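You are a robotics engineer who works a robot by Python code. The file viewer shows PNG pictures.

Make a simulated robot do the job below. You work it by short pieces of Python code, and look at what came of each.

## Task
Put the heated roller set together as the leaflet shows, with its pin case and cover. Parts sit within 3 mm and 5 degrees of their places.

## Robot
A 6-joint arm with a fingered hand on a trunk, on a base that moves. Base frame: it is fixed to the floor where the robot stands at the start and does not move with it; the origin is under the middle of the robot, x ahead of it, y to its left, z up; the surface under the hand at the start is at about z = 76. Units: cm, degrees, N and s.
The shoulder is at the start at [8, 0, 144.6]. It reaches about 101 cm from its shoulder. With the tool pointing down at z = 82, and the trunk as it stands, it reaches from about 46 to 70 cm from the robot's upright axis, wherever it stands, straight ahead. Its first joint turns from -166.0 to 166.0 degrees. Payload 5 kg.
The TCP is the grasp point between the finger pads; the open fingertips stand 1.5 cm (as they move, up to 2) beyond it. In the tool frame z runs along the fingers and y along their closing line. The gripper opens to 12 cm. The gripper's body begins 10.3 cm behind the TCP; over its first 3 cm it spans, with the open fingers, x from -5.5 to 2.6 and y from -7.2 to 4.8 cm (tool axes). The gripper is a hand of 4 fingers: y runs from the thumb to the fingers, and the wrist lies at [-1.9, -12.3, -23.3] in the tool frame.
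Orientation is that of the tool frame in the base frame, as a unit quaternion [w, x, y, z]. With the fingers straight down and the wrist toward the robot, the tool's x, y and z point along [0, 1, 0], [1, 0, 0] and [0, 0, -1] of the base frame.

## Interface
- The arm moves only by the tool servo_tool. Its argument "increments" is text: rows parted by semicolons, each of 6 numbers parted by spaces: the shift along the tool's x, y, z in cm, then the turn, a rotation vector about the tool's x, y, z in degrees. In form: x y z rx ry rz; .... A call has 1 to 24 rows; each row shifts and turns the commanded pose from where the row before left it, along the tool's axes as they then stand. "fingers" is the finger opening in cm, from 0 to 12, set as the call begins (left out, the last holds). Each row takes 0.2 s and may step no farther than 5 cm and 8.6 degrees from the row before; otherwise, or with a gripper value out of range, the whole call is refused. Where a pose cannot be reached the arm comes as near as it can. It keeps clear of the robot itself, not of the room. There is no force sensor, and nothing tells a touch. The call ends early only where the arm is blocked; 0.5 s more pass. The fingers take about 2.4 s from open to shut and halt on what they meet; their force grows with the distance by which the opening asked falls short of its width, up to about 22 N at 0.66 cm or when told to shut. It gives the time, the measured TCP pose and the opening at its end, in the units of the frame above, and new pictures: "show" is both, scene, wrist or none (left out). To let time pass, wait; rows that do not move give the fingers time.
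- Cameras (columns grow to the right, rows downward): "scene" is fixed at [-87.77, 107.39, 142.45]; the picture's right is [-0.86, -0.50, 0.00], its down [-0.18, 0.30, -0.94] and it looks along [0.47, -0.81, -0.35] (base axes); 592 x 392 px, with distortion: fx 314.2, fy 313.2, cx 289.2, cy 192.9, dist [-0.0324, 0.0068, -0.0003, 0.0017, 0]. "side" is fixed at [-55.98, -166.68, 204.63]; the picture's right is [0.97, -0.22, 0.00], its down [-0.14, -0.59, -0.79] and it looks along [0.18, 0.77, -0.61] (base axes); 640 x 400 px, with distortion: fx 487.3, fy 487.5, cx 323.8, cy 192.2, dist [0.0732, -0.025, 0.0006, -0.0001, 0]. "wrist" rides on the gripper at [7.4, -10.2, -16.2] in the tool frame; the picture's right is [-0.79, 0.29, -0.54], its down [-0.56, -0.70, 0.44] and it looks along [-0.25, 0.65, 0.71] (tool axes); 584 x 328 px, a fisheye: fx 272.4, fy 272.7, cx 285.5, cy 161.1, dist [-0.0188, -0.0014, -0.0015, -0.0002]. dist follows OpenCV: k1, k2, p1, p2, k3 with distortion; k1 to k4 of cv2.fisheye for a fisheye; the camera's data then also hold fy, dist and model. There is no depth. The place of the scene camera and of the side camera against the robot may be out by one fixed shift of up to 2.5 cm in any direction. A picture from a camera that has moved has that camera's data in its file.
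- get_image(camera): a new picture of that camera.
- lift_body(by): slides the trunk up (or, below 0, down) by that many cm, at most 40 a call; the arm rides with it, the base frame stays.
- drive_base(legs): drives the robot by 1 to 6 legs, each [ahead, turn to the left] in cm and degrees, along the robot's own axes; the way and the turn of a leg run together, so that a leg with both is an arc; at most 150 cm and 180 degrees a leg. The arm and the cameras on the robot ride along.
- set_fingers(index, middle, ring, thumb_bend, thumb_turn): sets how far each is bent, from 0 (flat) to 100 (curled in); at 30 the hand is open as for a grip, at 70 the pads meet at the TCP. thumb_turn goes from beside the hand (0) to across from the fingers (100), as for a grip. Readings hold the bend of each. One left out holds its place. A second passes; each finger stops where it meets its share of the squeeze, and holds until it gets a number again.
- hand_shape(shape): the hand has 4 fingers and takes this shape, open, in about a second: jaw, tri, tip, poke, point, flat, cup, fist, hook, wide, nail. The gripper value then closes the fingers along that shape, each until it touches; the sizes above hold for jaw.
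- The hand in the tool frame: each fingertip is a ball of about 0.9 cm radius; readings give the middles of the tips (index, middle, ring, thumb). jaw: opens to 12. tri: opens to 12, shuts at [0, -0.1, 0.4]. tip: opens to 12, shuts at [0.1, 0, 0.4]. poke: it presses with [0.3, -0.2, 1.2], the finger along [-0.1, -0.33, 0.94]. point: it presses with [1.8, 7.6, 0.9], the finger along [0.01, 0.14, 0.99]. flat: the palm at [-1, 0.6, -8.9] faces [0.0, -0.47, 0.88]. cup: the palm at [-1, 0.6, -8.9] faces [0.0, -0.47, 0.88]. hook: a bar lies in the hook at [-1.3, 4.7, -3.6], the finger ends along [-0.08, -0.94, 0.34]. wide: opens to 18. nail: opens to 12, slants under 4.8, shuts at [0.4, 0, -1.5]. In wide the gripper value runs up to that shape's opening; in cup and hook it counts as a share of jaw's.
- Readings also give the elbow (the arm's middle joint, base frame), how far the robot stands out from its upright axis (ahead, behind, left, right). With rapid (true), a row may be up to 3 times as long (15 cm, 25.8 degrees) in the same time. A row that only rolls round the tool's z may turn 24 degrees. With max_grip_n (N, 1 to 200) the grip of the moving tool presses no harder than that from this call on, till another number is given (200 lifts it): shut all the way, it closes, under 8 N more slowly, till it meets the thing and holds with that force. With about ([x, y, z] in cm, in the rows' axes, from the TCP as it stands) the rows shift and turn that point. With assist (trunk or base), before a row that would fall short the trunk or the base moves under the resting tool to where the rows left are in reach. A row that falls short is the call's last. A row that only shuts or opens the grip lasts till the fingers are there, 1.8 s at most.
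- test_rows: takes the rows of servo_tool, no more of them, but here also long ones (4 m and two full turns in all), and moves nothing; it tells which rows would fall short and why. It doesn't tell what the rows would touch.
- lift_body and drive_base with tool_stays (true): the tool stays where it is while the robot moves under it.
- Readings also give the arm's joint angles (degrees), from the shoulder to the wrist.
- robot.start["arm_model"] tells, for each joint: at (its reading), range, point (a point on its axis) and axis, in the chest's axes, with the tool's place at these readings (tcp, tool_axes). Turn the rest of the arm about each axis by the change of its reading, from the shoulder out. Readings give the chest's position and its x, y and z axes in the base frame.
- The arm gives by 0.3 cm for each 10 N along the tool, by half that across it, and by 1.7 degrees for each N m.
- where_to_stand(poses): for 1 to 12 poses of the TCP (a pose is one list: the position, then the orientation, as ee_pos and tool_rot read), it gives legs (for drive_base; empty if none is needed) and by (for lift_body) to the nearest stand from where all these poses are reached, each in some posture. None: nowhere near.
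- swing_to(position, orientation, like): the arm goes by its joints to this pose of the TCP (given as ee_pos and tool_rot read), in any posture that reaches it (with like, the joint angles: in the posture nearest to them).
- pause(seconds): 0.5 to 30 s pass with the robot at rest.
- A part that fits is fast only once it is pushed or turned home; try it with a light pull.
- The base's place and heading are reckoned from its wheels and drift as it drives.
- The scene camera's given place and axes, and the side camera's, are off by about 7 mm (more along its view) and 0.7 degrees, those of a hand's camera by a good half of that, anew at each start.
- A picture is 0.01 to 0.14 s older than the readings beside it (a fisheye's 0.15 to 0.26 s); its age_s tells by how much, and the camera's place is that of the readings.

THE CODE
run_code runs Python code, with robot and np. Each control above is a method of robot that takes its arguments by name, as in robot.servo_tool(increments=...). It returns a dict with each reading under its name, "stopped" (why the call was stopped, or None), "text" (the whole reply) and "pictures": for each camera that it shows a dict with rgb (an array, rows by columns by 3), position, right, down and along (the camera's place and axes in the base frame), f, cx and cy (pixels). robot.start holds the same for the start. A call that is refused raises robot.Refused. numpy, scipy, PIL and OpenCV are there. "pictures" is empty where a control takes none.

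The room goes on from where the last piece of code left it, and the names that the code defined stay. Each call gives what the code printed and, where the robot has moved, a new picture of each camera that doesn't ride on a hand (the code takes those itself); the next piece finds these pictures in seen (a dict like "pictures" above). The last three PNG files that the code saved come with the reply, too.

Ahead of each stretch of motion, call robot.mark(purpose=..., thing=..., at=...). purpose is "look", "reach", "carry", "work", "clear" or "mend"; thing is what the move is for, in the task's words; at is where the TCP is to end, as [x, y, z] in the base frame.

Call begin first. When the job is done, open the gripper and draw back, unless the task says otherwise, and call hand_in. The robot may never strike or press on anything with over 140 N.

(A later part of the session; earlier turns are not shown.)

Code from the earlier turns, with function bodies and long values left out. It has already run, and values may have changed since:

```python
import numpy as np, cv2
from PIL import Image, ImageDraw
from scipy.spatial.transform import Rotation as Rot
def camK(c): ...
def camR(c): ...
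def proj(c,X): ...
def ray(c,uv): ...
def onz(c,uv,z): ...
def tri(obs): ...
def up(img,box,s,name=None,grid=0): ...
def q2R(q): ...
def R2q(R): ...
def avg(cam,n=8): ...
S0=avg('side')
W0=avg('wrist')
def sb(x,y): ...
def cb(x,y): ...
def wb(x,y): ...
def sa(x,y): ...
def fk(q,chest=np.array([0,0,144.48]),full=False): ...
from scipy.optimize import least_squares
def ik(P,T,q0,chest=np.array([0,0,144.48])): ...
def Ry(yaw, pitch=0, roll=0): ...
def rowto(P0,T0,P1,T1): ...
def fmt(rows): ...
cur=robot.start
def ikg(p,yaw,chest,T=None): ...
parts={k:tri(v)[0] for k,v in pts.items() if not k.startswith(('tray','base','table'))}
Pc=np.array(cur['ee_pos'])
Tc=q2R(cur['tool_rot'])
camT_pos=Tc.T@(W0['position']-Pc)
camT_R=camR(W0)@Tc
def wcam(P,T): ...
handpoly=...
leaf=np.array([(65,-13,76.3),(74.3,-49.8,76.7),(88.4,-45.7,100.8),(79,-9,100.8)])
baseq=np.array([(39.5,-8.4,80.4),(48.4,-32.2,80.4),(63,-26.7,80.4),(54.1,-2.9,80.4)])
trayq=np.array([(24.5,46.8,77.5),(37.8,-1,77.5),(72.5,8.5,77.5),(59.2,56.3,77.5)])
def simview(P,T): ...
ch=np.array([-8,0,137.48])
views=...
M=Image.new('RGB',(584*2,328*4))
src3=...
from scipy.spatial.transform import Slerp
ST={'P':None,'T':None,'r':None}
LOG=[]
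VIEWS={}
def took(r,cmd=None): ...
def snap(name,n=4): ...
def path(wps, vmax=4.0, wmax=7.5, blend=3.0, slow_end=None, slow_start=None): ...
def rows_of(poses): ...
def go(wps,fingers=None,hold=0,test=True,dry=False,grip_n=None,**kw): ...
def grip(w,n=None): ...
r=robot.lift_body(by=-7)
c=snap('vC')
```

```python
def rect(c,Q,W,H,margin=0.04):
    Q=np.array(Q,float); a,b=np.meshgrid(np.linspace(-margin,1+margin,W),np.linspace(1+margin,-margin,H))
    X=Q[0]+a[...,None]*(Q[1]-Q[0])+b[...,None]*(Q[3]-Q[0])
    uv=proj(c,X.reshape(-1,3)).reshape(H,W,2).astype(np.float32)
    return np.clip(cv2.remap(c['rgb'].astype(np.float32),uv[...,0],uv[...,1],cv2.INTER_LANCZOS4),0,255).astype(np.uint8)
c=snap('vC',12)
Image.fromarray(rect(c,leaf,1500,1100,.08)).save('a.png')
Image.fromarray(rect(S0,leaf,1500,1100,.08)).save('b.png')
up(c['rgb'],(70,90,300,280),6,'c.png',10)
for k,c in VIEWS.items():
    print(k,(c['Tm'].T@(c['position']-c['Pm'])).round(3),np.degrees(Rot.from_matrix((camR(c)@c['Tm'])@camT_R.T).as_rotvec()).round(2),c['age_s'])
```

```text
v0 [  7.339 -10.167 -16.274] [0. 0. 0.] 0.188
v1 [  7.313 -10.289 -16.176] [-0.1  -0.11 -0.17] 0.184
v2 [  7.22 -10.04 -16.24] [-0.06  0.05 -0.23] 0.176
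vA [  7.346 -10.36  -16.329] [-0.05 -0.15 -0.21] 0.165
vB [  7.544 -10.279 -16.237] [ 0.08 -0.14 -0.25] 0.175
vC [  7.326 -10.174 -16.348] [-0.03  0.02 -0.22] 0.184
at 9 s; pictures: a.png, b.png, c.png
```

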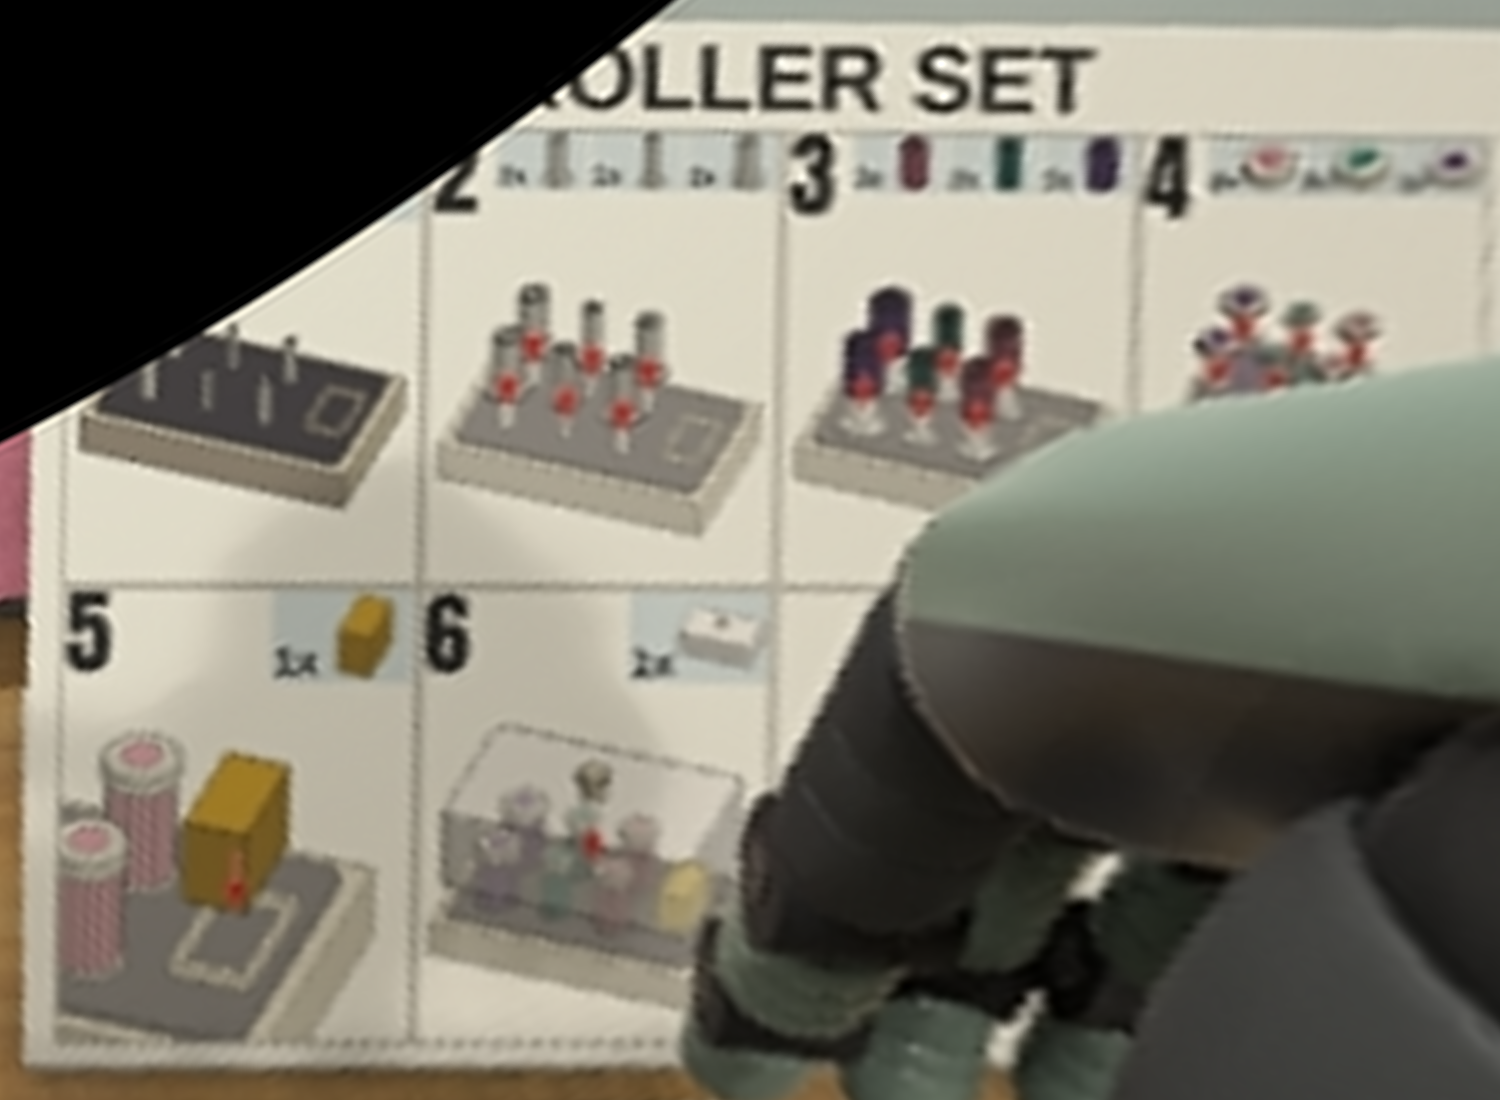

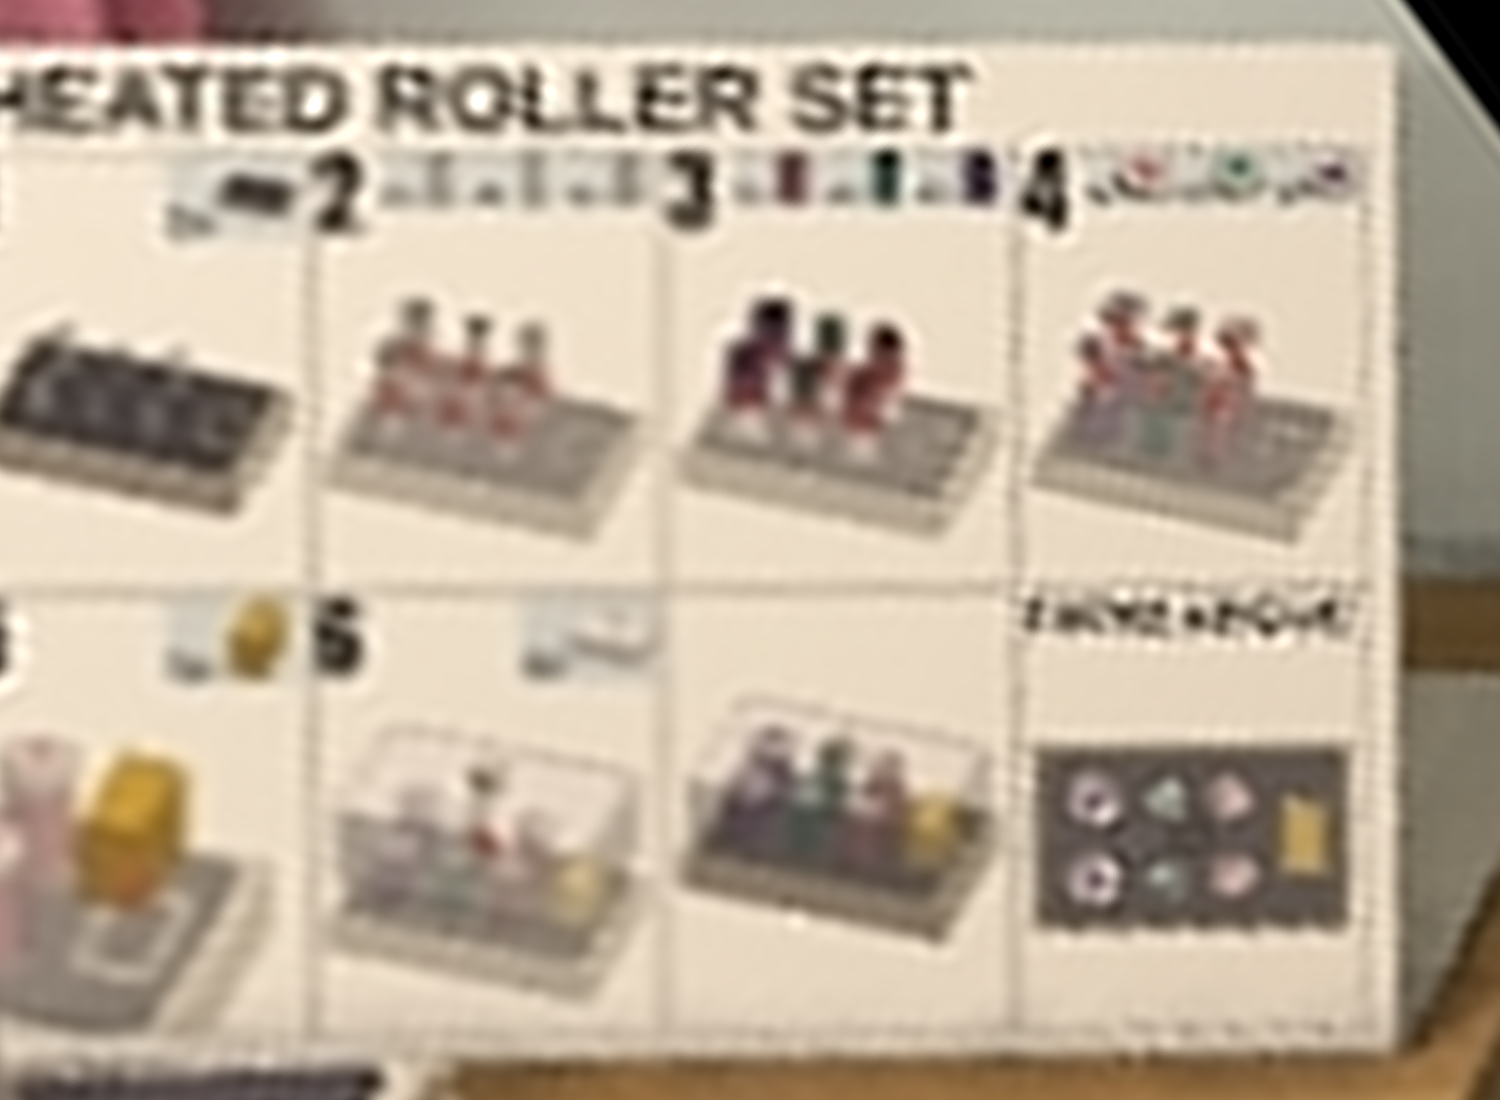

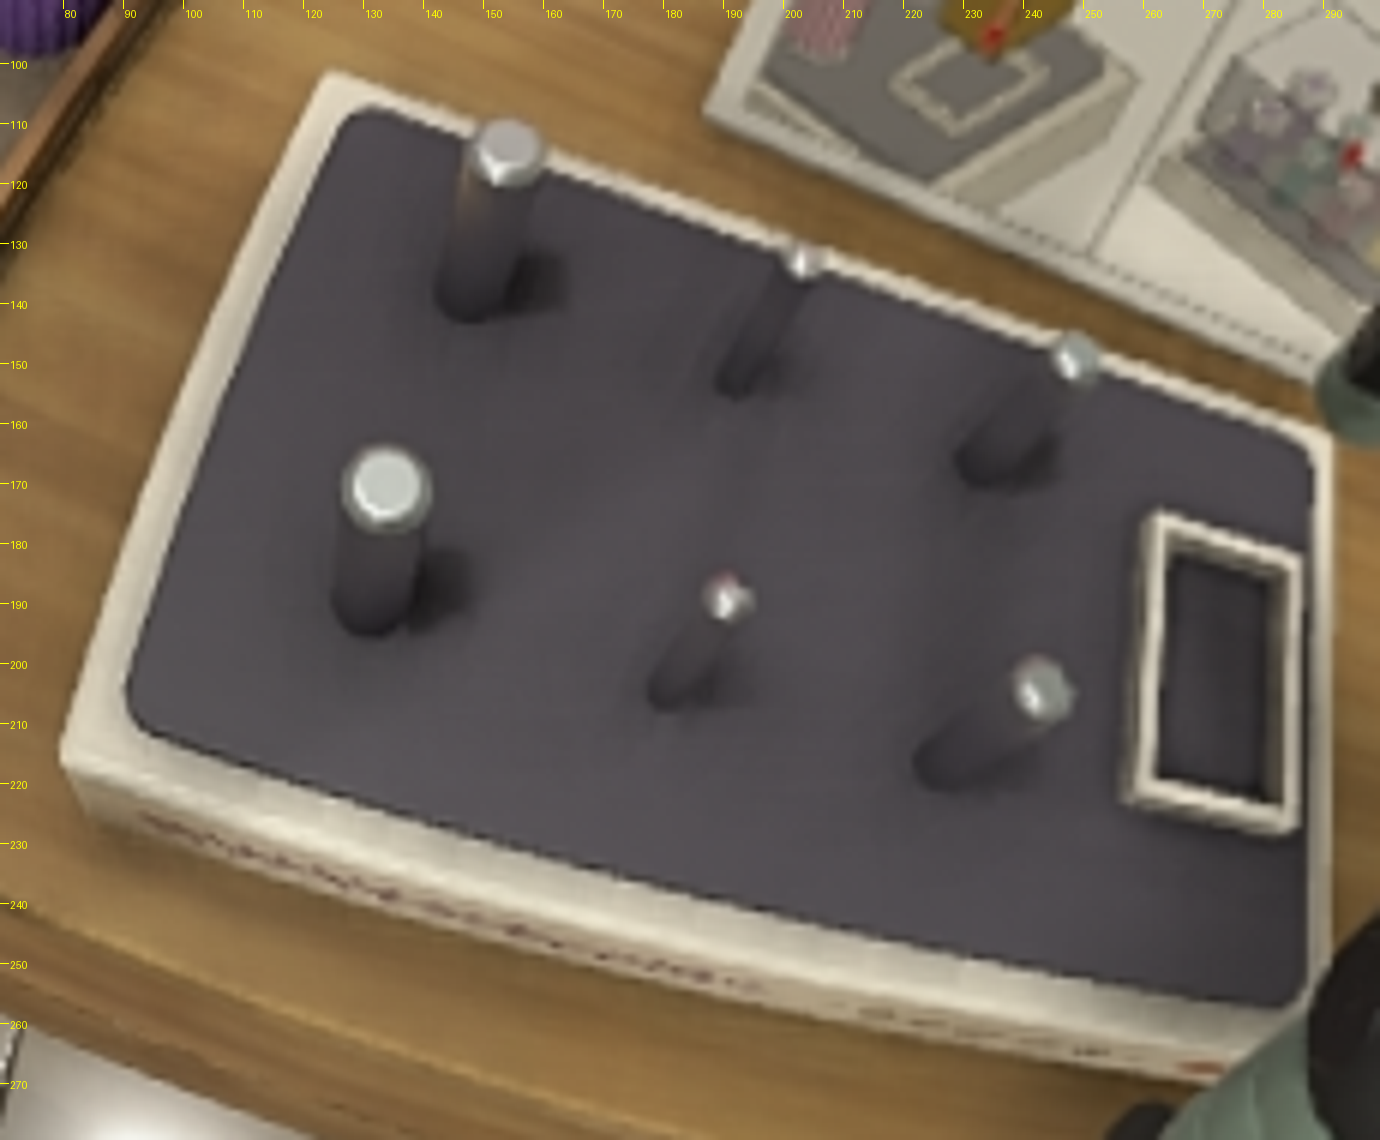

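```python
obs0={
'v0':dict(teal_far=(526,541),pinkcap_far=(499,630),core_l1=(523,709),pink_l=(490,785),core_r2=(958,761),tealcap1=(880,767),tealcap2=(929,717),knob=(805,782),tab_fl=(438,392)),
'v2':dict(teal_far=(617,411),pinkcap_far=(583,511),core_l1=(621,577),pink_l=(584,663),core_r2=(1027,671),tealcap1=(952,680),tealcap2=(992,635),pur2=(1036,746),core_r1=(1007,772),tab_fl=(513,283)),
'vA':dict(teal_far=(467,129),pinkcap_far=(416,210),core_l1=(394,209),pink_l=(325,259),core_l2=(263,323),pinkcap_near=(211,489),teal_near=(393,595),purcap1=(463,670),purcap2=(680,807),pur1=(841,792),knob=(655,367),tab_fl=(452,79),pA0=(1028,777),pA1=(1064,788),case0=(297,472),case1=(336,508),case2=(274,588),case3=(226,552)),
'vB':dict(pinkcap_far=(190,18),pink_l=(88,33),teal_near=(34,260),purcap1=(99,366),pink_near=(209,419),purcap2=(291,552),pur1=(482,554),pur2=(599,412),core_r1=(477,370),core_r2=(620,298),core_r3=(601,202),core_r4=(699,225),tealcap1=(511,304),knob=(294,50),pA1=(885,747),pA2=(950,762),pB2=(956,657),base_fl=(705,521)),
'vC':dict(pur1=(52,286),pur2=(191,153),core_r1=(80,134),core_r2=(234,61),tealcap1=(168,107),tealcap2=(292,95),pA0=(336,428),pA1=(478,474),pA2=(609,514),pB0=(387,288),pB1=(510,335),pB2=(624,376),base_fl=(313,255)),
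}
F={}
for n in sorted({n for v in obs0.values() for n in v}):
    o=[(VIEWS[v],wb(*obs0[v][n])) for v in obs0 if n in obs0[v]]
    if len(o)>1:
        X,e=tri(o); F[n]=X; print(n,X.round(2),[tuple(x) for x in e])
    else: print(n,'single')
```

```text
base_fl [54.85 -4.57 79.49] [(np.float64(0.9), np.float64(-1.1)), (np.float64(-0.8), np.float64(1.4))]
case0 single
case1 single
case2 single
case3 single
core_l1 [48.14 47.37 83.25] [(np.float64(0.9), np.float64(0.7)), (np.float64(-0.8), np.float64(-0.9)), (np.float64(-0.2), np.float64(0.1))]
core_l2 single
core_r1 [48.89  9.85 83.18] [(np.float64(1.2), np.float64(-2.6)), (np.float64(0.3), np.float64(0.7)), (np.float64(-3.0), np.float64(3.2))]
core_r2 [59.15  7.92 82.9 ] [(np.float64(1.2), np.float64(-1.0)), (np.float64(1.0), np.float64(-1.9)), (np.float64(-0.7), np.float64(1.4)), (np.float64(-3.3), np.float64(3.0))]
core_r3 single
core_r4 single
knob [50.51 29.54 87.97] [(np.float64(0.9), np.float64(-0.6)), (np.float64(0.1), np.float64(-0.7)), (np.float64(-1.3), np.float64(1.2))]
pA0 [ 49.34 -11.54  83.52] [(np.float64(-6.5), np.float64(13.0)), (np.float64(8.7), np.float64(-25.2))]
pA1 [ 50.12 -18.14  83.79] [(np.float64(-3.9), np.float64(18.5)), (np.float64(-0.8), np.float64(-16.9)), (np.float64(6.1), np.float64(-14.8))]
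pA2 [ 49.33 -23.86  84.91] [(np.float64(0.3), np.float64(-0.5)), (np.float64(-0.4), np.float64(0.8))]
pB0 single
pB1 single
pB2 [ 55.86 -21.66  84.89] [(np.float64(0.7), np.float64(-0.9)), (np.float64(-0.7), np.float64(1.3))]
pink_l [43.11 47.06 82.3 ] [(np.float64(1.4), np.float64(-0.1)), (np.float64(-0.2), np.float64(-2.1)), (np.float64(0.9), np.float64(-0.6)), (np.float64(-2.5), np.float64(1.7))]
pink_near single
pinkcap_far [53.51 49.83 77.85] [(np.float64(1.1), np.float64(0.1)), (np.float64(-0.2), np.float64(-1.5)), (np.float64(0.2), np.float64(-0.1)), (np.float64(-1.3), np.float64(0.9))]
pinkcap_near single
pur1 [42.87  3.68 82.06] [(np.float64(0.7), np.float64(-1.6)), (np.float64(0.9), np.float64(-0.2)), (np.float64(-1.7), np.float64(2.6))]
pur2 [52.95  4.16 82.23] [(np.float64(1.2), np.float64(-2.3)), (np.float64(0.4), np.float64(0.7)), (np.float64(-3.0), np.float64(3.1))]
purcap1 [34.94 25.19 77.72] [(np.float64(0.5), np.float64(-0.8)), (np.float64(-0.6), np.float64(0.7))]
purcap2 [37.12 10.5  77.86] [(np.float64(0.4), np.float64(-0.8)), (np.float64(-0.6), np.float64(0.9))]
tab_fl [67.72 62.77 75.94] [(np.float64(0.5), np.float64(0.4)), (np.float64(-0.1), np.float64(-0.8)), (np.float64(-0.3), np.float64(0.2))]
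teal_far [58.34 51.73 82.31] [(np.float64(0.4), np.float64(0.8)), (np.float64(-0.7), np.float64(-0.7)), (np.float64(0.3), np.float64(0.0))]
teal_near [34.03 30.32 82.18] [(np.float64(0.7), np.float64(-1.1)), (np.float64(-0.8), np.float64(1.0))]
tealcap1 [57.57 12.85 77.62] [(np.float64(1.2), np.float64(-0.7)), (np.float64(0.2), np.float64(-1.7)), (np.float64(0.5), np.float64(0.9)), (np.float64(-3.0), np.float64(2.5))]
tealcap2 [64.73  7.12 77.46] [(np.float64(1.0), np.float64(-0.4)), (np.float64(0.5), np.float64(-1.4)), (np.float64(-2.4), np.float64(2.8))]
at 9 s; pictures: none, as the robot has not moved
```

```python
obs0['vA']['pB0']=obs0['vA'].pop('pA0'); obs0['vA']['pB1']=obs0['vA'].pop('pA1')
src4=r'''
from scipy.ndimage import gaussian_filter1d, map_coordinates
def samp(c,X):
    sh=X.shape[:-1]; uv=proj(c,X.reshape(-1,3))
    return np.stack([map_coordinates(c['rgb'][...,k],[uv[:,1],uv[:,0]],order=3,mode='nearest') for k in range(3)],-1).reshape(sh+(3,))
def top(c,X,half=3,n=240):
    a=np.linspace(half,-half,n); xx,yy=np.meshgrid(a,a,indexing='ij')
    G=np.stack([X[0]+xx,X[1]+yy,np.full_like(xx,X[2])],-1)
    uv=proj(c,G.reshape(-1,3)).reshape(n,n,2).astype(np.float32)
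    return np.clip(cv2.remap(c['rgb'].astype(np.float32),uv[...,0],uv[...,1],cv2.INTER_CUBIC),0,255).astype(np.uint8)
def circfit(c,X,r,dr=0.25,sign=0,fixr=False,arc=None,it=2,chan=None):
    X=np.array(X,float); an=np.linspace(0,2*np.pi,60,endpoint=False) if arc is None else np.radians(np.linspace(arc[0],arc[1],50))
    r0=r
    for k in range(it):
        rr=np.linspace(max(r-dr,0.02),r+dr,41); D=np.stack([np.cos(an),np.sin(an),0*an],1)
        I=samp(c,X+D[:,None,:]*rr[None,:,None])
        g=np.gradient(gaussian_filter1d(I,1.0,axis=1),axis=1)
        if chan is not None: m=g@np.array(chan,float)
        else: m=np.linalg.norm(g,axis=2) if sign==0 else sign*g.mean(2)
        j=np.clip(m.argmax(1),1,39); ii=np.arange(len(an)); a,b,cc=m[ii,j-1],m[ii,j],m[ii,j+1]
        re=rr[j]+np.clip(0.5*(a-cc)/np.minimum(a-2*b+cc,-1e-6),-1,1)*(rr[1]-rr[0])
        w=np.clip(b/np.percentile(b,60),0,1)*((m.argmax(1)>0)&(m.argmax(1)<40))
        E=X[:2]+D[:,:2]*re[:,None]
        s=least_squares(lambda p:w*(np.linalg.norm(E-p[:2],axis=1)-(r0 if fixr else p[2])),[X[0],X[1],r],loss='cauchy',f_scale=0.03)
        X[:2]=s.x[:2]; r=r0 if fixr else s.x[2]; dr*=0.75
    return X,r,np.median(np.abs(s.fun[w>0.3])) if (w>0.3).any() else 9
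def sheet(items,name,cols=6,n=240):
    M=Image.new('RGB',(cols*n,((len(items)-1)//cols+1)*n))
    for i,(lab,c,X,half,rs) in enumerate(items):
        im=Image.fromarray(top(c,X,half,n)); d=ImageDraw.Draw(im); d.text((3,3),lab,fill=(255,255,0))
        for r in rs:
            R=r/half*n/2
            for a in np.arange(0,360,12): d.point((n/2-.5+R*np.cos(np.radians(a)),n/2-.5+R*np.sin(np.radians(a))),fill=(0,255,0)); d.point((n/2+.5+R*np.cos(np.radians(a)),n/2-.5+R*np.sin(np.radians(a))),fill=(0,255,0))
        d.line([n/2-3,n/2,n/2+2,n/2],fill=(255,0,0)); d.line([n/2,n/2-3,n/2,n/2+2],fill=(255,0,0))
        M.paste(im,((i%cols)*n,(i//cols)*n))
    M.save(name)
'''
exec(src4)
def zof(n):
    if 'cap' in n: return 77.7
    if n.startswith('core'): return 83.1
    if n[:2] in('pA','pB'): return 84.9
    if n=='knob': return 88
    return 82.2
items=[]
for v in ['v2','vA','vB','vC']:
    for n,uv in obs0[v].items():
        if n[:3] in('tab','bas','cas'): continue
        items.append((v+' '+n,VIEWS[v],onz(VIEWS[v],wb(*uv),zof(n)),2.5,[1,2]))
sheet(items[:24],'a.png'); sheet(items[24:],'b.png')
```

```text
at 9 s; pictures: a.png, b.png
```

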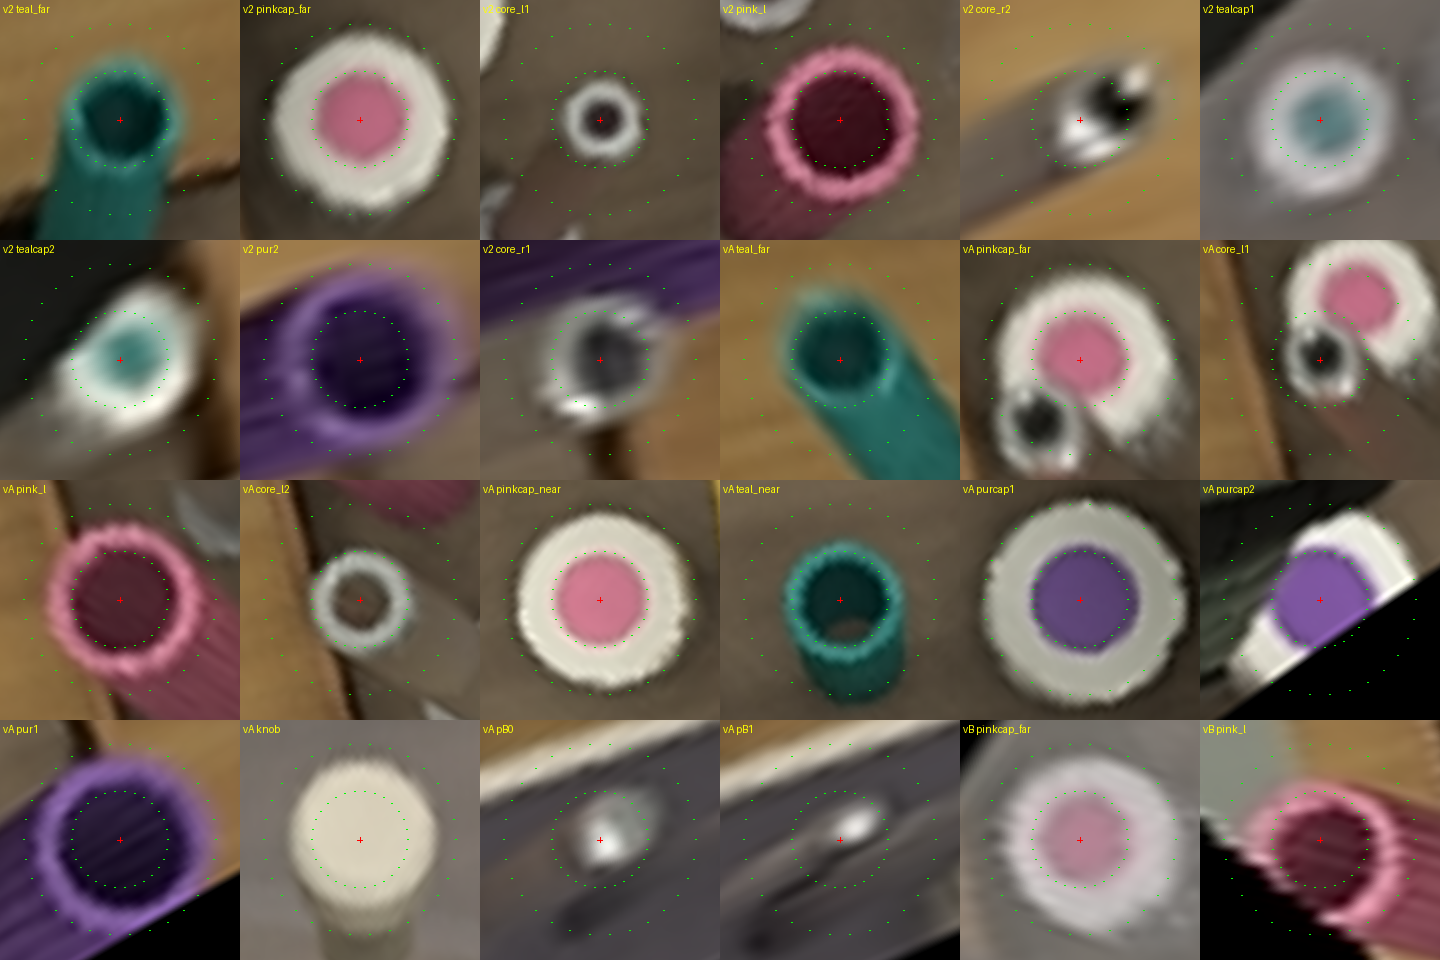

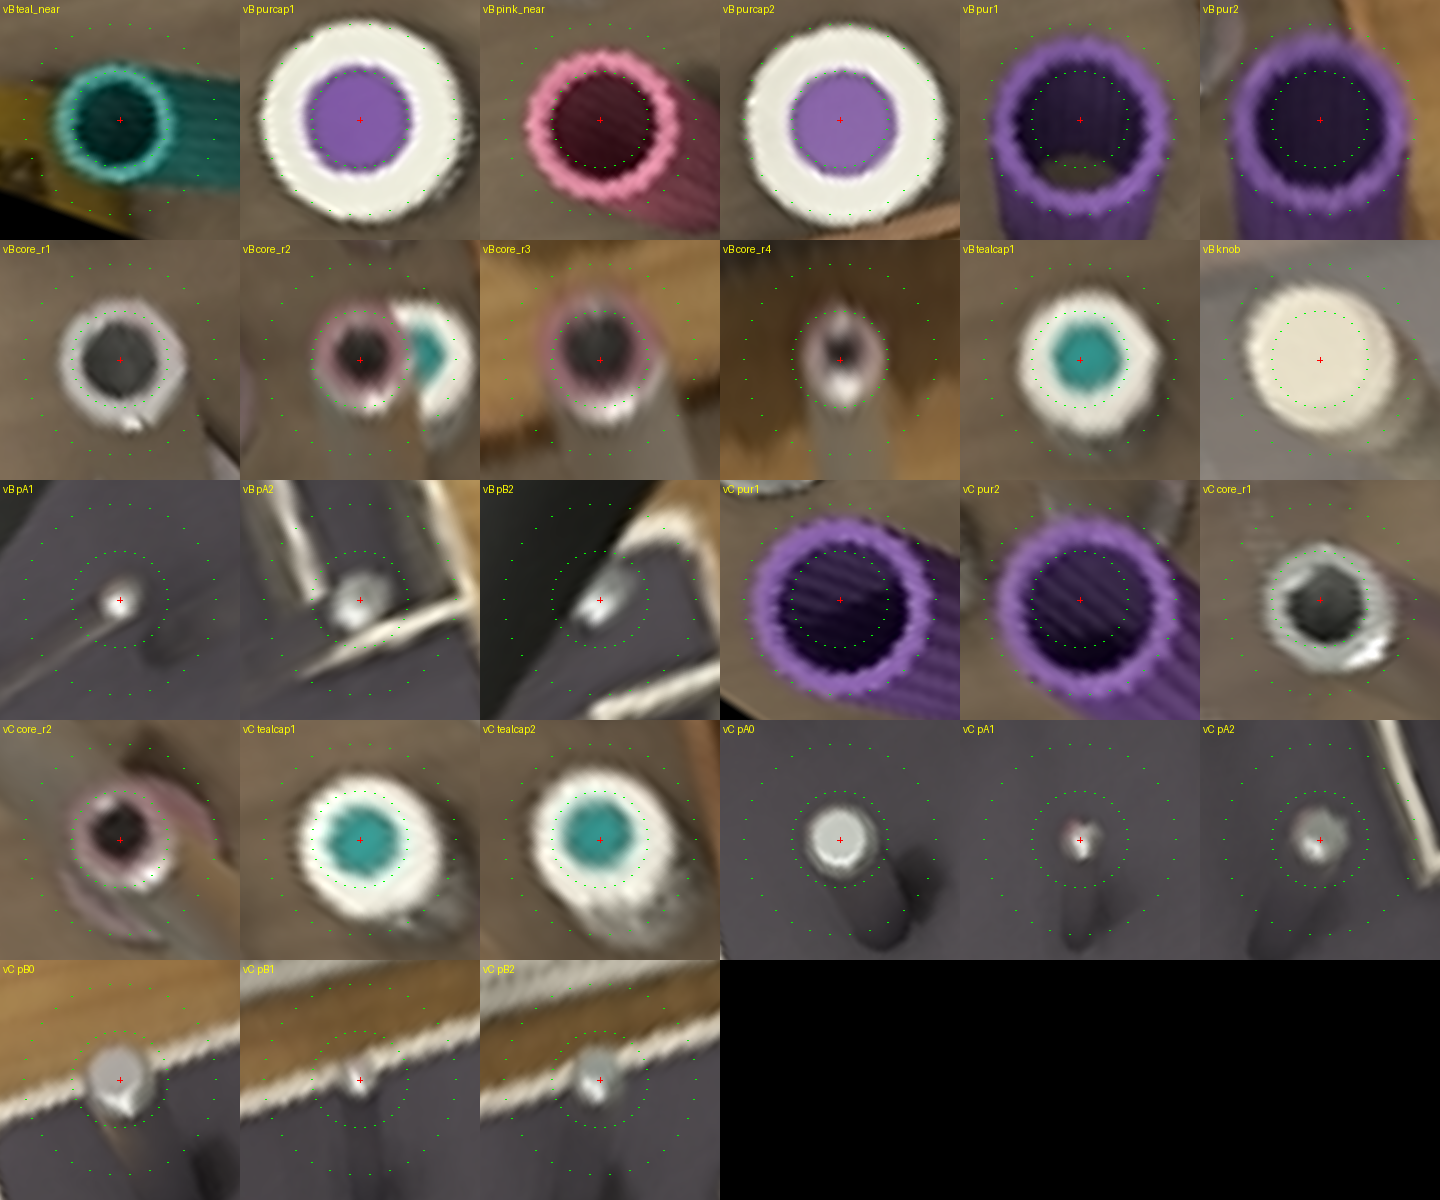

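```python
SIZE=dict(teal_far=0,teal_near=0,tealcap1=0,tealcap2=0,core_l1=0,core_r4=0,pink_l=1,pink_near=1,pinkcap_far=1,pinkcap_near=1,core_l2=1,core_r2=1,pur1=2,pur2=2,purcap1=2,purcap2=2,core_r1=2,core_r3=2,pA0=2,pB0=2,pA1=0,pB1=0,pA2=1,pB2=1)
def kind(n): return 'cap' if 'cap' in n else 'core' if n.startswith('core') else 'post' if n[:2] in('pA','pB') else 'knob' if n=='knob' else 'roller'
def feat(c,n,X):
    k=kind(n)
    if k=='cap': 
        ch=[(1,0,0),(0,1,0),(0,1,0)][SIZE[n]]
        return circfit(c,X,[.72,.92,1.12][SIZE[n]],0.35,chan=ch,it=3)
    if k=='roller': return circfit(c,X,[.88,1.12,1.38][SIZE[n]],0.3,sign=1,it=3)
    if k=='core': return circfit(c,X,[.4,.6,.8][SIZE[n]],0.3,sign=1,it=3)
    if k=='knob': return circfit(c,X,1.5,0.3,sign=-1,it=3)
    if k=='post': return circfit(c,X,[.42,.58,.73][SIZE[n]],0.2,sign=-1,it=2)
OBS=[]; items=[]
skip={('v2','core_r2'),('v0','core_r2'),('v2','core_r1'),('vA','purcap2'),('vB','pink_l'),('vA','pB0'),('vA','pB1'),('vB','pB2'),('vB','knob'),('vA','knob'),('v0','knob')}
for v in obs0:
    for n,uv in obs0[v].items():
        c=VIEWS[v]
        if n[:3] in('tab','bas','cas'): continue
        if (v,n) in skip or kind(n)=='post':
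            continue
        X,r,e=feat(c,n,onz(c,wb(*uv),zof(n)))
        OBS.append((v,n,proj(c,X)[0],0.2 if kind(n)!='core' else 0.3)); items.append(('%s %s %.2f %.3f'%(v,n,r,e),c,X,2.2,[r]))
sheet(items,'a.png',8,180)
src5=r'''
def corr(c,h,d=np.zeros(6),src='cam'):
    # h: mount error (rotvec deg in camera axes, shift in tool axes); d: per-view noise in base axes
    if src=='cam': p0,Rc=c['position0'] if 'position0' in c else c['position'],camR(c) if 'R0' not in c else c['R0']
    else: p0,Rc=c['Pm']+c['Tm']@CP,CR@c['Tm'].T
    o=dict(c); o['position0']=c.get('position0',c['position']); o['R0']=c.get('R0',camR(c))
    R=Rot.from_rotvec(np.radians(h[:3])).as_matrix()@Rc@Rot.from_rotvec(np.radians(d[:3])).as_matrix().T
    o['position']=p0+c['Tm']@h[3:6]+d[3:]; o['right'],o['down'],o['along']=R
    return o
'''
exec(src5)
CP=np.mean([c['Tm'].T@(c['position']-c['Pm']) for c in VIEWS.values()],0)
CR=Rot.from_matrix(np.array([camR(c)@c['Tm'] for c in VIEWS.values()])).mean().as_matrix()
def BA(OBS,src='cam',sp=0.05,sr=0.08,h0=np.zeros(6),hs=(0.6,0.4),verbose=True,extra=None):
    names=sorted({o[1] for o in OBS}); vs=sorted({o[0] for o in OBS}); groups=sorted({kind(n) for n in names})
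    X0=[]
    for n in names:
        o=[o for o in OBS if o[1]==n][0]; X0.append(onz(VIEWS[o[0]],o[2],zof(n))[:2])
    z0=[zof([n for n in names if kind(n)==g][0]) for g in groups]
    byv={v:[o for o in OBS if o[0]==v] for v in vs}
    def un(x):
        h=x[:6]; d=x[6:6+6*len(vs)].reshape(-1,6); k=6+6*len(vs); z=dict(zip(groups,x[k:k+len(groups)])); xy=x[k+len(groups):].reshape(-1,2)
        return h,dict(zip(vs,d)),{n:np.r_[xy[i],z[kind(n)]] for i,n in enumerate(names)}
    def f(x):
        h,d,X=un(x); r=[(h[:3]-h0[:3])/hs[0],(h[3:]-h0[3:])/hs[1]]
        for v in vs:
            k=4 if v in('v0','v1') else 1
            r+=[d[v][:3]/sr/k,d[v][3:]/sp/k]; c=corr(VIEWS[v],h,d[v],src)
            r.append(((proj(c,[X[o[1]] for o in byv[v]])-[o[2] for o in byv[v]])/np.array([o[3] for o in byv[v]])[:,None]).ravel())
        if extra: r.append(extra(h,X))
        return np.concatenate(r)
    s=least_squares(f,np.r_[h0,np.zeros(6*len(vs)),z0,np.ravel(X0)],loss='soft_l1',f_scale=2)
    h,d,X=un(s.x); sd=np.sqrt(np.diag(np.linalg.inv(s.jac.T@s.jac)))
    print(src,'cost',round(s.cost,1),'n',len(OBS),'h',h.round(2),'sd',sd[:6].round(2))
    if verbose:
        for v in vs:
            c=corr(VIEWS[v],h,d[v],src); e=proj(c,[X[o[1]] for o in byv[v]])-[o[2] for o in byv[v]]
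            print(' ',v,d[v].round(2),'rms',np.sqrt((e**2).mean()).round(2))
    return h,d,X
np.set_printoptions(suppress=True,linewidth=200)
h,d,X=BA(OBS,'tcp'); h,d,X=BA(OBS,'cam')
for n in X: print(n,X[n].round(2))
```

```text
tcp cost 12.7 n 40 h [-0.27  0.16  0.6   0.26 -0.52 -0.01] sd [0.12 0.11 0.09 0.25 0.29 0.4 ]
  v0 [-0.17  0.06  0.11 -0.11 -0.02  0.05] rms 0.1
  v2 [ 0.04 -0.01  0.13  0.02  0.01 -0.02] rms 0.1
  vA [-0.02 -0.01 -0.2  -0.02 -0.02  0.04] rms 0.09
  vB [-0.03 -0.02 -0.03  0.01 -0.01 -0.02] rms 0.05
  vC [ 0.02  0.03  0.06 -0.    0.02 -0.  ] rms 0.06
cam cost 13.5 n 40 h [-0.29  0.09  0.6  -0.28 -0.7   0.  ] sd [0.12 0.1  0.09 0.25 0.31 0.4 ]
  v0 [-0.04 -0.   -0.06 -0.04 -0.12  0.03] rms 0.1
  v2 [-0.02 -0.    0.07 -0.    0.02  0.  ] rms 0.11
  vA [ 0.03  0.02 -0.2   0.01  0.01 -0.02] rms 0.08
  vB [-0.03 -0.07  0.02  0.01 -0.06  0.02] rms 0.05
  vC [ 0.03  0.05  0.06 -0.01  0.03 -0.  ] rms 0.05
core_l1 [47.55 46.91 83.22]
core_l2 [36.53 44.46 83.22]
core_r1 [48.29  9.52 83.22]
core_r2 [58.71  7.6  83.22]
core_r3 [63.71 13.35 83.22]
core_r4 [69.24  8.14 83.22]
pink_l [42.24 46.52 82.23]
pink_near [36.7  15.97 82.23]
pinkcap_far [52.83 49.44 77.78]
pinkcap_near [30.1  40.75 77.78]
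pur1 [42.04  3.23 82.23]
pur2 [52.4   3.88 82.23]
purcap1 [34.28 24.58 77.78]
purcap2 [36.59  9.89 77.78]
teal_far [57.78 51.38 82.23]
teal_near [33.24 29.7  82.23]
tealcap1 [56.96 12.48 77.78]
tealcap2 [64.22  7.06 77.78]
at 9 s; pictures: a.png
```

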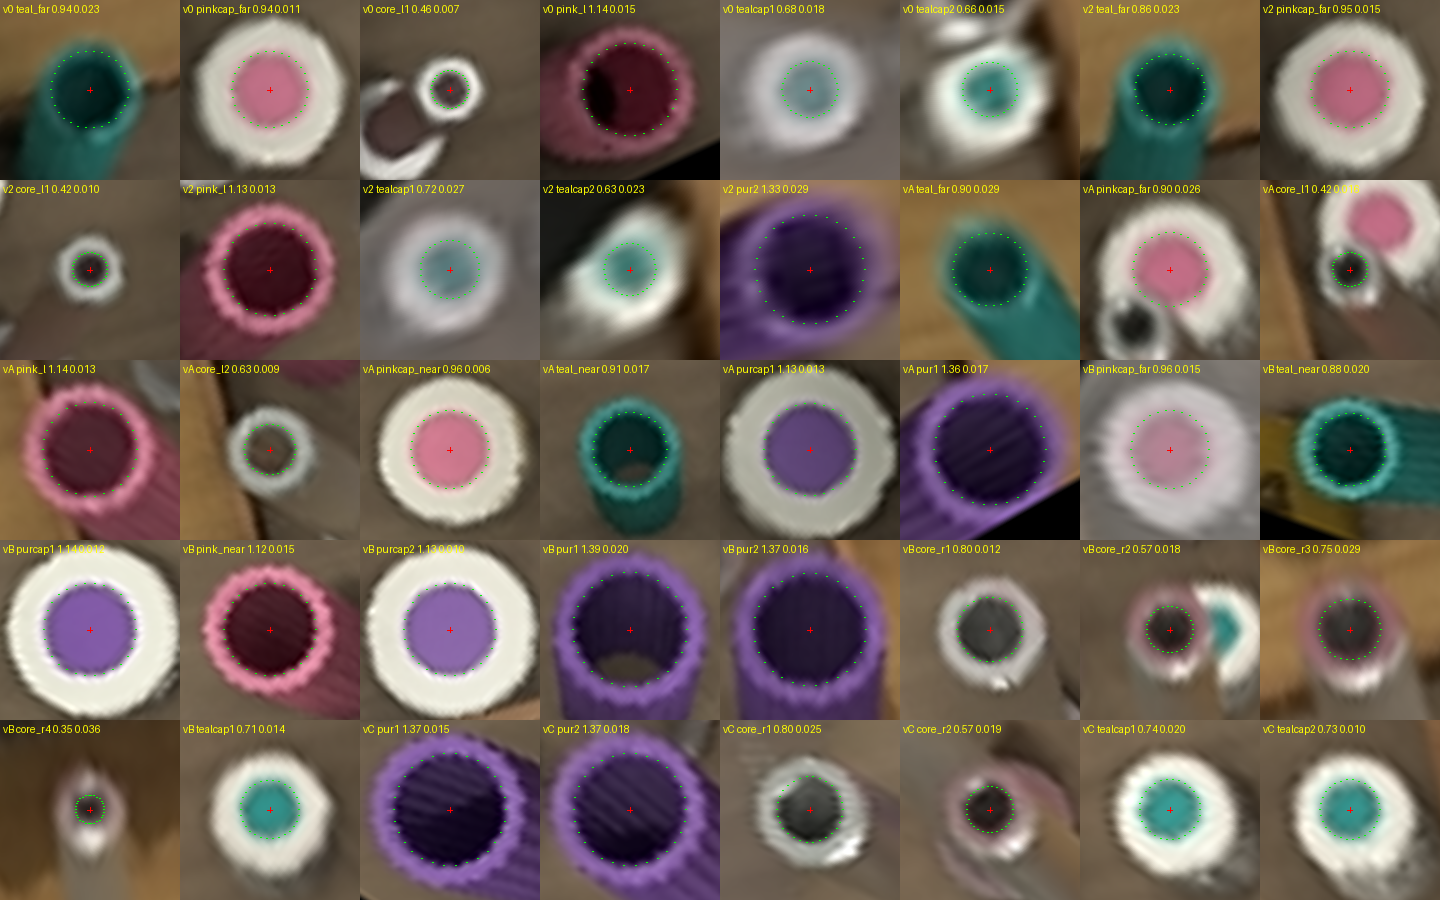

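```python
def toolcam(h,c=None):
    o={k:W0[k] for k in ['f','fy','cx','cy','dist','model']}
    o['position']=CP+h[3:6]; o['right'],o['down'],o['along']=Rot.from_rotvec(np.radians(h[:3])).as_matrix()@CR
    if c is not None: o['rgb']=c['rgb']
    return o
def sph(c,X,r,n=40):
    d=np.array(X)-c['position']; D=np.linalg.norm(d); d/=D; a=np.cross(d,[0,0,1.]); a/=np.linalg.norm(a); b=np.cross(d,a)
    t=np.linspace(0,2*np.pi,n,endpoint=False); rr=r/np.sqrt(1-(r/D)**2)
    return np.array(X)+rr*(np.cos(t)[:,None]*a+np.sin(t)[:,None]*b)
def over(c,box,s,sets,name=None,grid=10,gam=1.0):
    im=up(255*(np.clip(c['rgb'],0,255)/255)**gam,box,s,None,grid); d=ImageDraw.Draw(im)
    for X,col in sets:
        for u in proj(c,X):
            x,y=(u[0]-box[0]+.5)*s,(u[1]-box[1]+.5)*s; d.rectangle([x-1,y-1,x,y],fill=col)
    if name: im.save(name)
    return im
hh=np.r_[-0.28,0.12,0.6,0,0,0]
tips=ST['r']['fingertips']
ims=[]
for v in ['v0','vB']:
    tc=toolcam(hh,VIEWS[v])
    ims.append(over(tc,(280,125,360,195),9,[(sph(tc,t,.9),'red') for t in tips],gam=.7))
for v in ['vA','vC']:
    tc=toolcam(hh,VIEWS[v])
    ims.append(over(tc,(220,258,300,328),9,[(sph(tc,t,.9),'red') for t in tips],gam=.7))
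M=Image.new('RGB',(1440,1260))
for i,im in enumerate(ims): M.paste(im,(720*(i%2),630*(i//2)))
M.save('a.png')
```

```text
at 9 s; pictures: a.png
```

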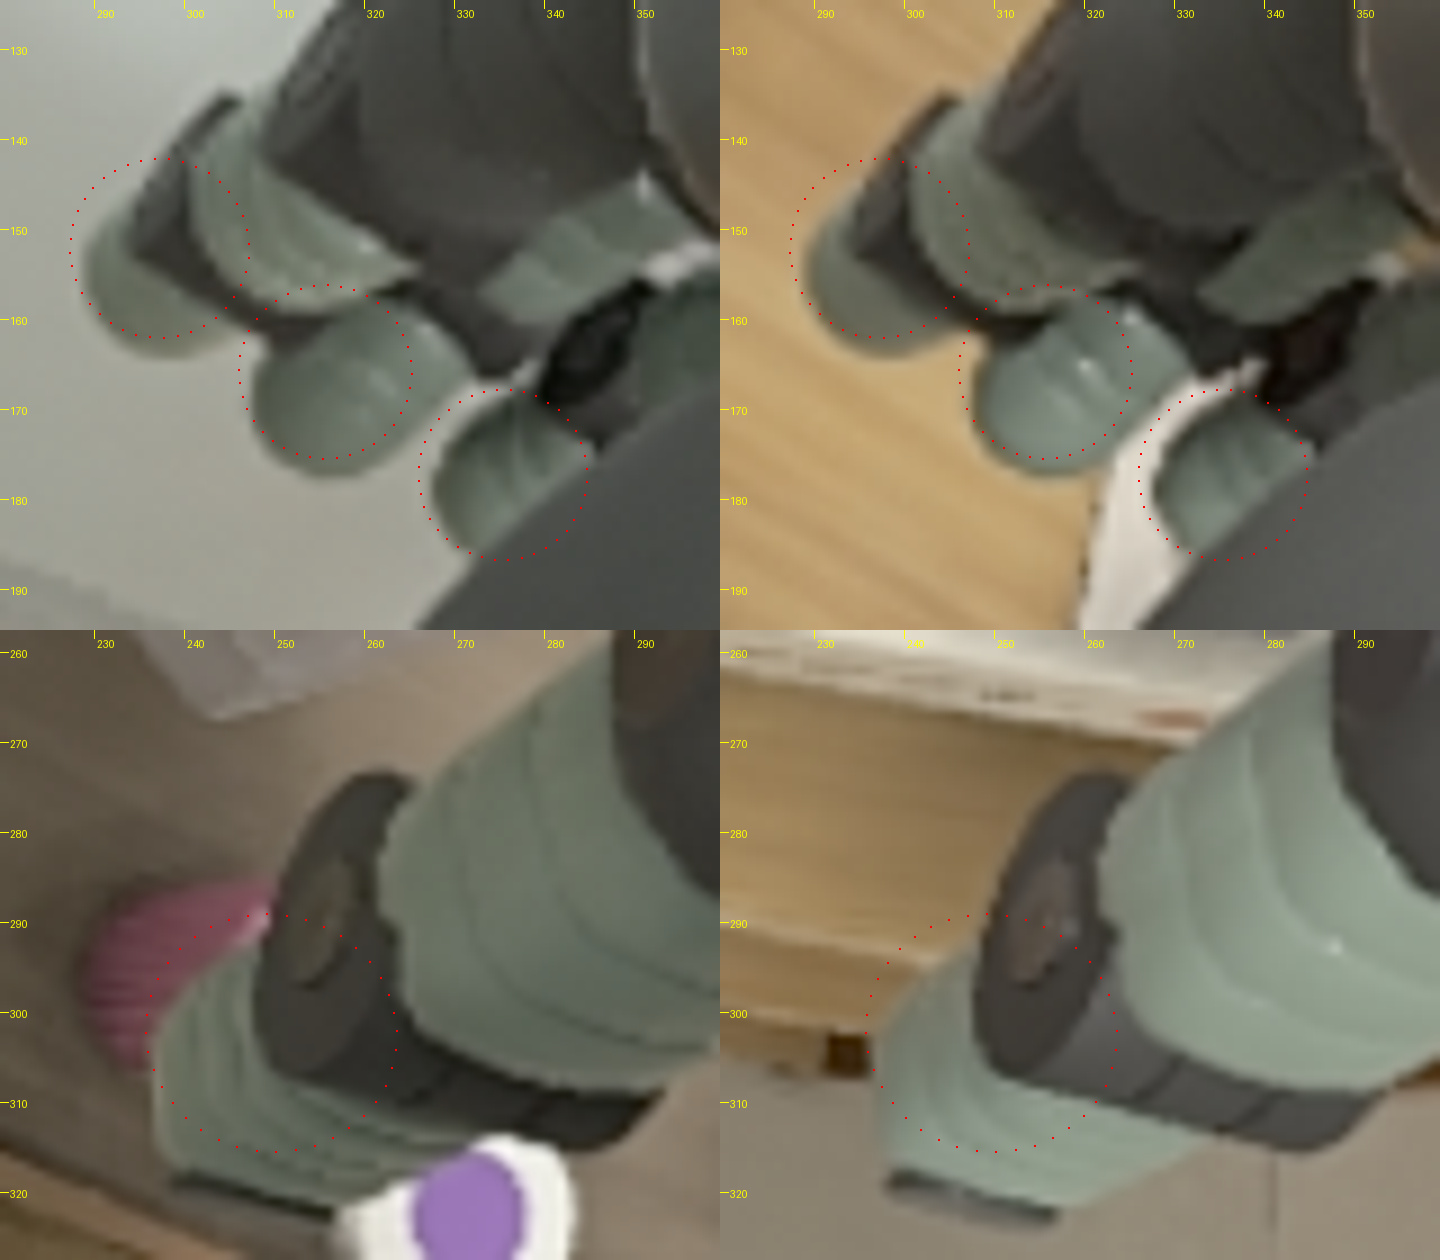

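```python
src6=r'''
def rawpose(c):
    # mean of the two noisy readings of the camera pose
    p1,R1=c.get('position0',c['position']),c.get('R0',camR(c)); p2,R2=c['Pm']+c['Tm']@CP,CR@c['Tm'].T
    return (p1+p2)/2,Rot.from_matrix(np.array([R1,R2])).mean().as_matrix()
def corr(c,h,d=np.zeros(6),src=None):
    if 'raw' not in c: c['raw']=rawpose(c)
    p0,Rc=c['raw']; o=dict(c); dR=Rot.from_rotvec(np.radians(d[:3])).as_matrix()
    R=Rot.from_rotvec(np.radians(h[:3])).as_matrix()@Rc@dR.T
    o['position']=p0+c['Tm']@h[3:6]+d[3:]; o['right'],o['down'],o['along']=R
    o['Tt']=dR@Rc.T@CR; o['Pt']=o['position']-o['Tt']@(CP+h[3:6])
    return o
'''
exec(src6)
tc=toolcam(hh)
TIPOBS=[(np.array(tips[0]),proj(tc,tips[0])[0]+[0.6,2.8]),(np.array(tips[1]),proj(tc,tips[1])[0]+[0.7,2.4]),(np.array(tips[2]),proj(tc,tips[2])[0]+[0.9,2.4])]
def extra(h,X):
    tc=toolcam(h); return np.concatenate([(proj(tc,t)[0]-u)/1.0 for t,u in TIPOBS])
H,DV,LM=BA(OBS,'mix',sp=.04,sr=.07,hs=(.6,.25),extra=extra)
def cam(v): return corr(VIEWS[v],H,DV.get(v,np.zeros(6)))
for n in LM: print(n,LM[n].round(2))
def T2(**k):
    X,e=tri([(cam(v),wb(*uv)) for v,uv in k.items()]); return X.round(2),np.ravel(e)
print('cov top nr',T2(vA=(680,640),vB=(250,290)))
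print('cov bot nr',T2(vA=(612,670),vB=(250,387)))
print('cov bot fr',T2(vA=(745,538),vB=(455,285)))
print('cov bot nl',T2(vA=(388,340),v2=(625,668),v0=(541,778)))
print('knob',T2(vA=(655,367),vB=(294,50),v0=(805,782)))
print('tray nr',T2(vB=(491,722),vC=(88,487)), 'tray fr',T2(vB=(689,270),vC=(368,57)),'tray fl',T2(v2=(555,407),vA=(445,150),v0=(473,527)))
print('base fl',T2(vB=(705,521),vC=(313,255),vA=(945,720)))
print('pA2',T2(vB=(950,762),vC=(609,514)),'pA1',T2(vB=(886,746),vC=(478,474)))
print('frame',T2(vB=(944,686),vC=(657,438)),T2(vB=(941,774),vC=(648,557)))
up(VIEWS['vA']['rgb'],(140,70,340,280),6,'a.png',10)
up(VIEWS['vB']['rgb'],(30,0,290,200),5.5,'b.png',10)
up(VIEWS['vB']['rgb'],(245,195,405,328),9,'c.png',10)
```

```text
mix cost 17.9 n 40 h [-0.29  0.14  0.63  0.26 -0.09 -0.26] sd [0.11 0.1  0.08 0.1  0.16 0.16]
  v0 [-0.09  0.07  0.01 -0.09 -0.03  0.02] rms 0.1
  v2 [ 0.03  0.03  0.08 -0.01  0.04 -0.01] rms 0.11
  vA [-0.03 -0.02 -0.26  0.02 -0.02 -0.01] rms 0.07
  vB [-0.05 -0.06 -0.04  0.02 -0.05  0.01] rms 0.04
  vC [ 0.06  0.05  0.09 -0.02  0.04  0.01] rms 0.06
core_l1 [48.05 47.54 83.44]
core_l2 [37.02 45.11 83.44]
core_r1 [48.83 10.12 83.44]
core_r2 [59.26  8.22 83.44]
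core_r3 [64.26 13.98 83.44]
core_r4 [69.79  8.77 83.44]
pink_l [42.74 47.15 82.44]
pink_near [37.22 16.58 82.44]
pinkcap_far [53.33 50.08 77.99]
pinkcap_near [30.59 41.39 77.99]
pur1 [42.58  3.83 82.44]
pur2 [52.95  4.48 82.44]
purcap1 [34.79 25.2  77.99]
purcap2 [37.11 10.49 77.99]
teal_far [58.29 52.03 82.44]
teal_near [33.74 30.34 82.44]
tealcap1 [57.5  13.1  77.99]
tealcap2 [64.76  7.67 77.99]
cov top nr (array([41.64, 19.2 , 85.43]), array([ 0.2, -0.3, -0.3,  0.3]))
cov bot nr (array([41.3 , 18.85, 77.33]), array([ 0.2, -0.3, -0.2,  0.3]))
cov bot fr (array([56.15, 16.85, 76.69]), array([ 0.4, -0.5, -0.4,  0.5]))
cov bot nl (array([45.41, 42.87, 77.24]), array([-0. , -0.2,  0.1,  0.7, -0.1, -0.5]))
knob (array([50.4 , 29.78, 88.25]), array([ 0.3, -0.4,  0.2,  0.2, -0.3,  0.3]))
tray nr (array([38.19, -2.15, 77.04]), array([-0.2,  0.3,  0.2, -0.4])) tray fr (array([72.76,  7.47, 77.47]), array([ 0.1, -0.2, -0.1,  0.2])) tray fl (array([59.75, 55.07, 76.8 ]), array([ 0.8,  0. , -2.2,  0.5,  1.4, -1.2]))
base fl (array([54.42, -4.26, 80.19]), array([ 0.1,  0.2, -0.1, -0.1, -0.1, -0.1]))
pA2 (array([ 49.25, -23.35,  85.58]), array([-0.4,  0.7,  0.5, -1. ])) pA1 (array([ 47.35, -18.  ,  85.71]), array([-0.3,  0.4,  0.3, -0.6]))
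frame (array([ 56.9 , -24.88,  81.42]), array([ 0.1, -0.1, -0.1,  0.1])) (array([ 50.61, -26.9 ,  81.84]), array([-0.5,  0.9,  0.6, -1.3]))
at 9 s; pictures: a.png, b.png, c.png
```

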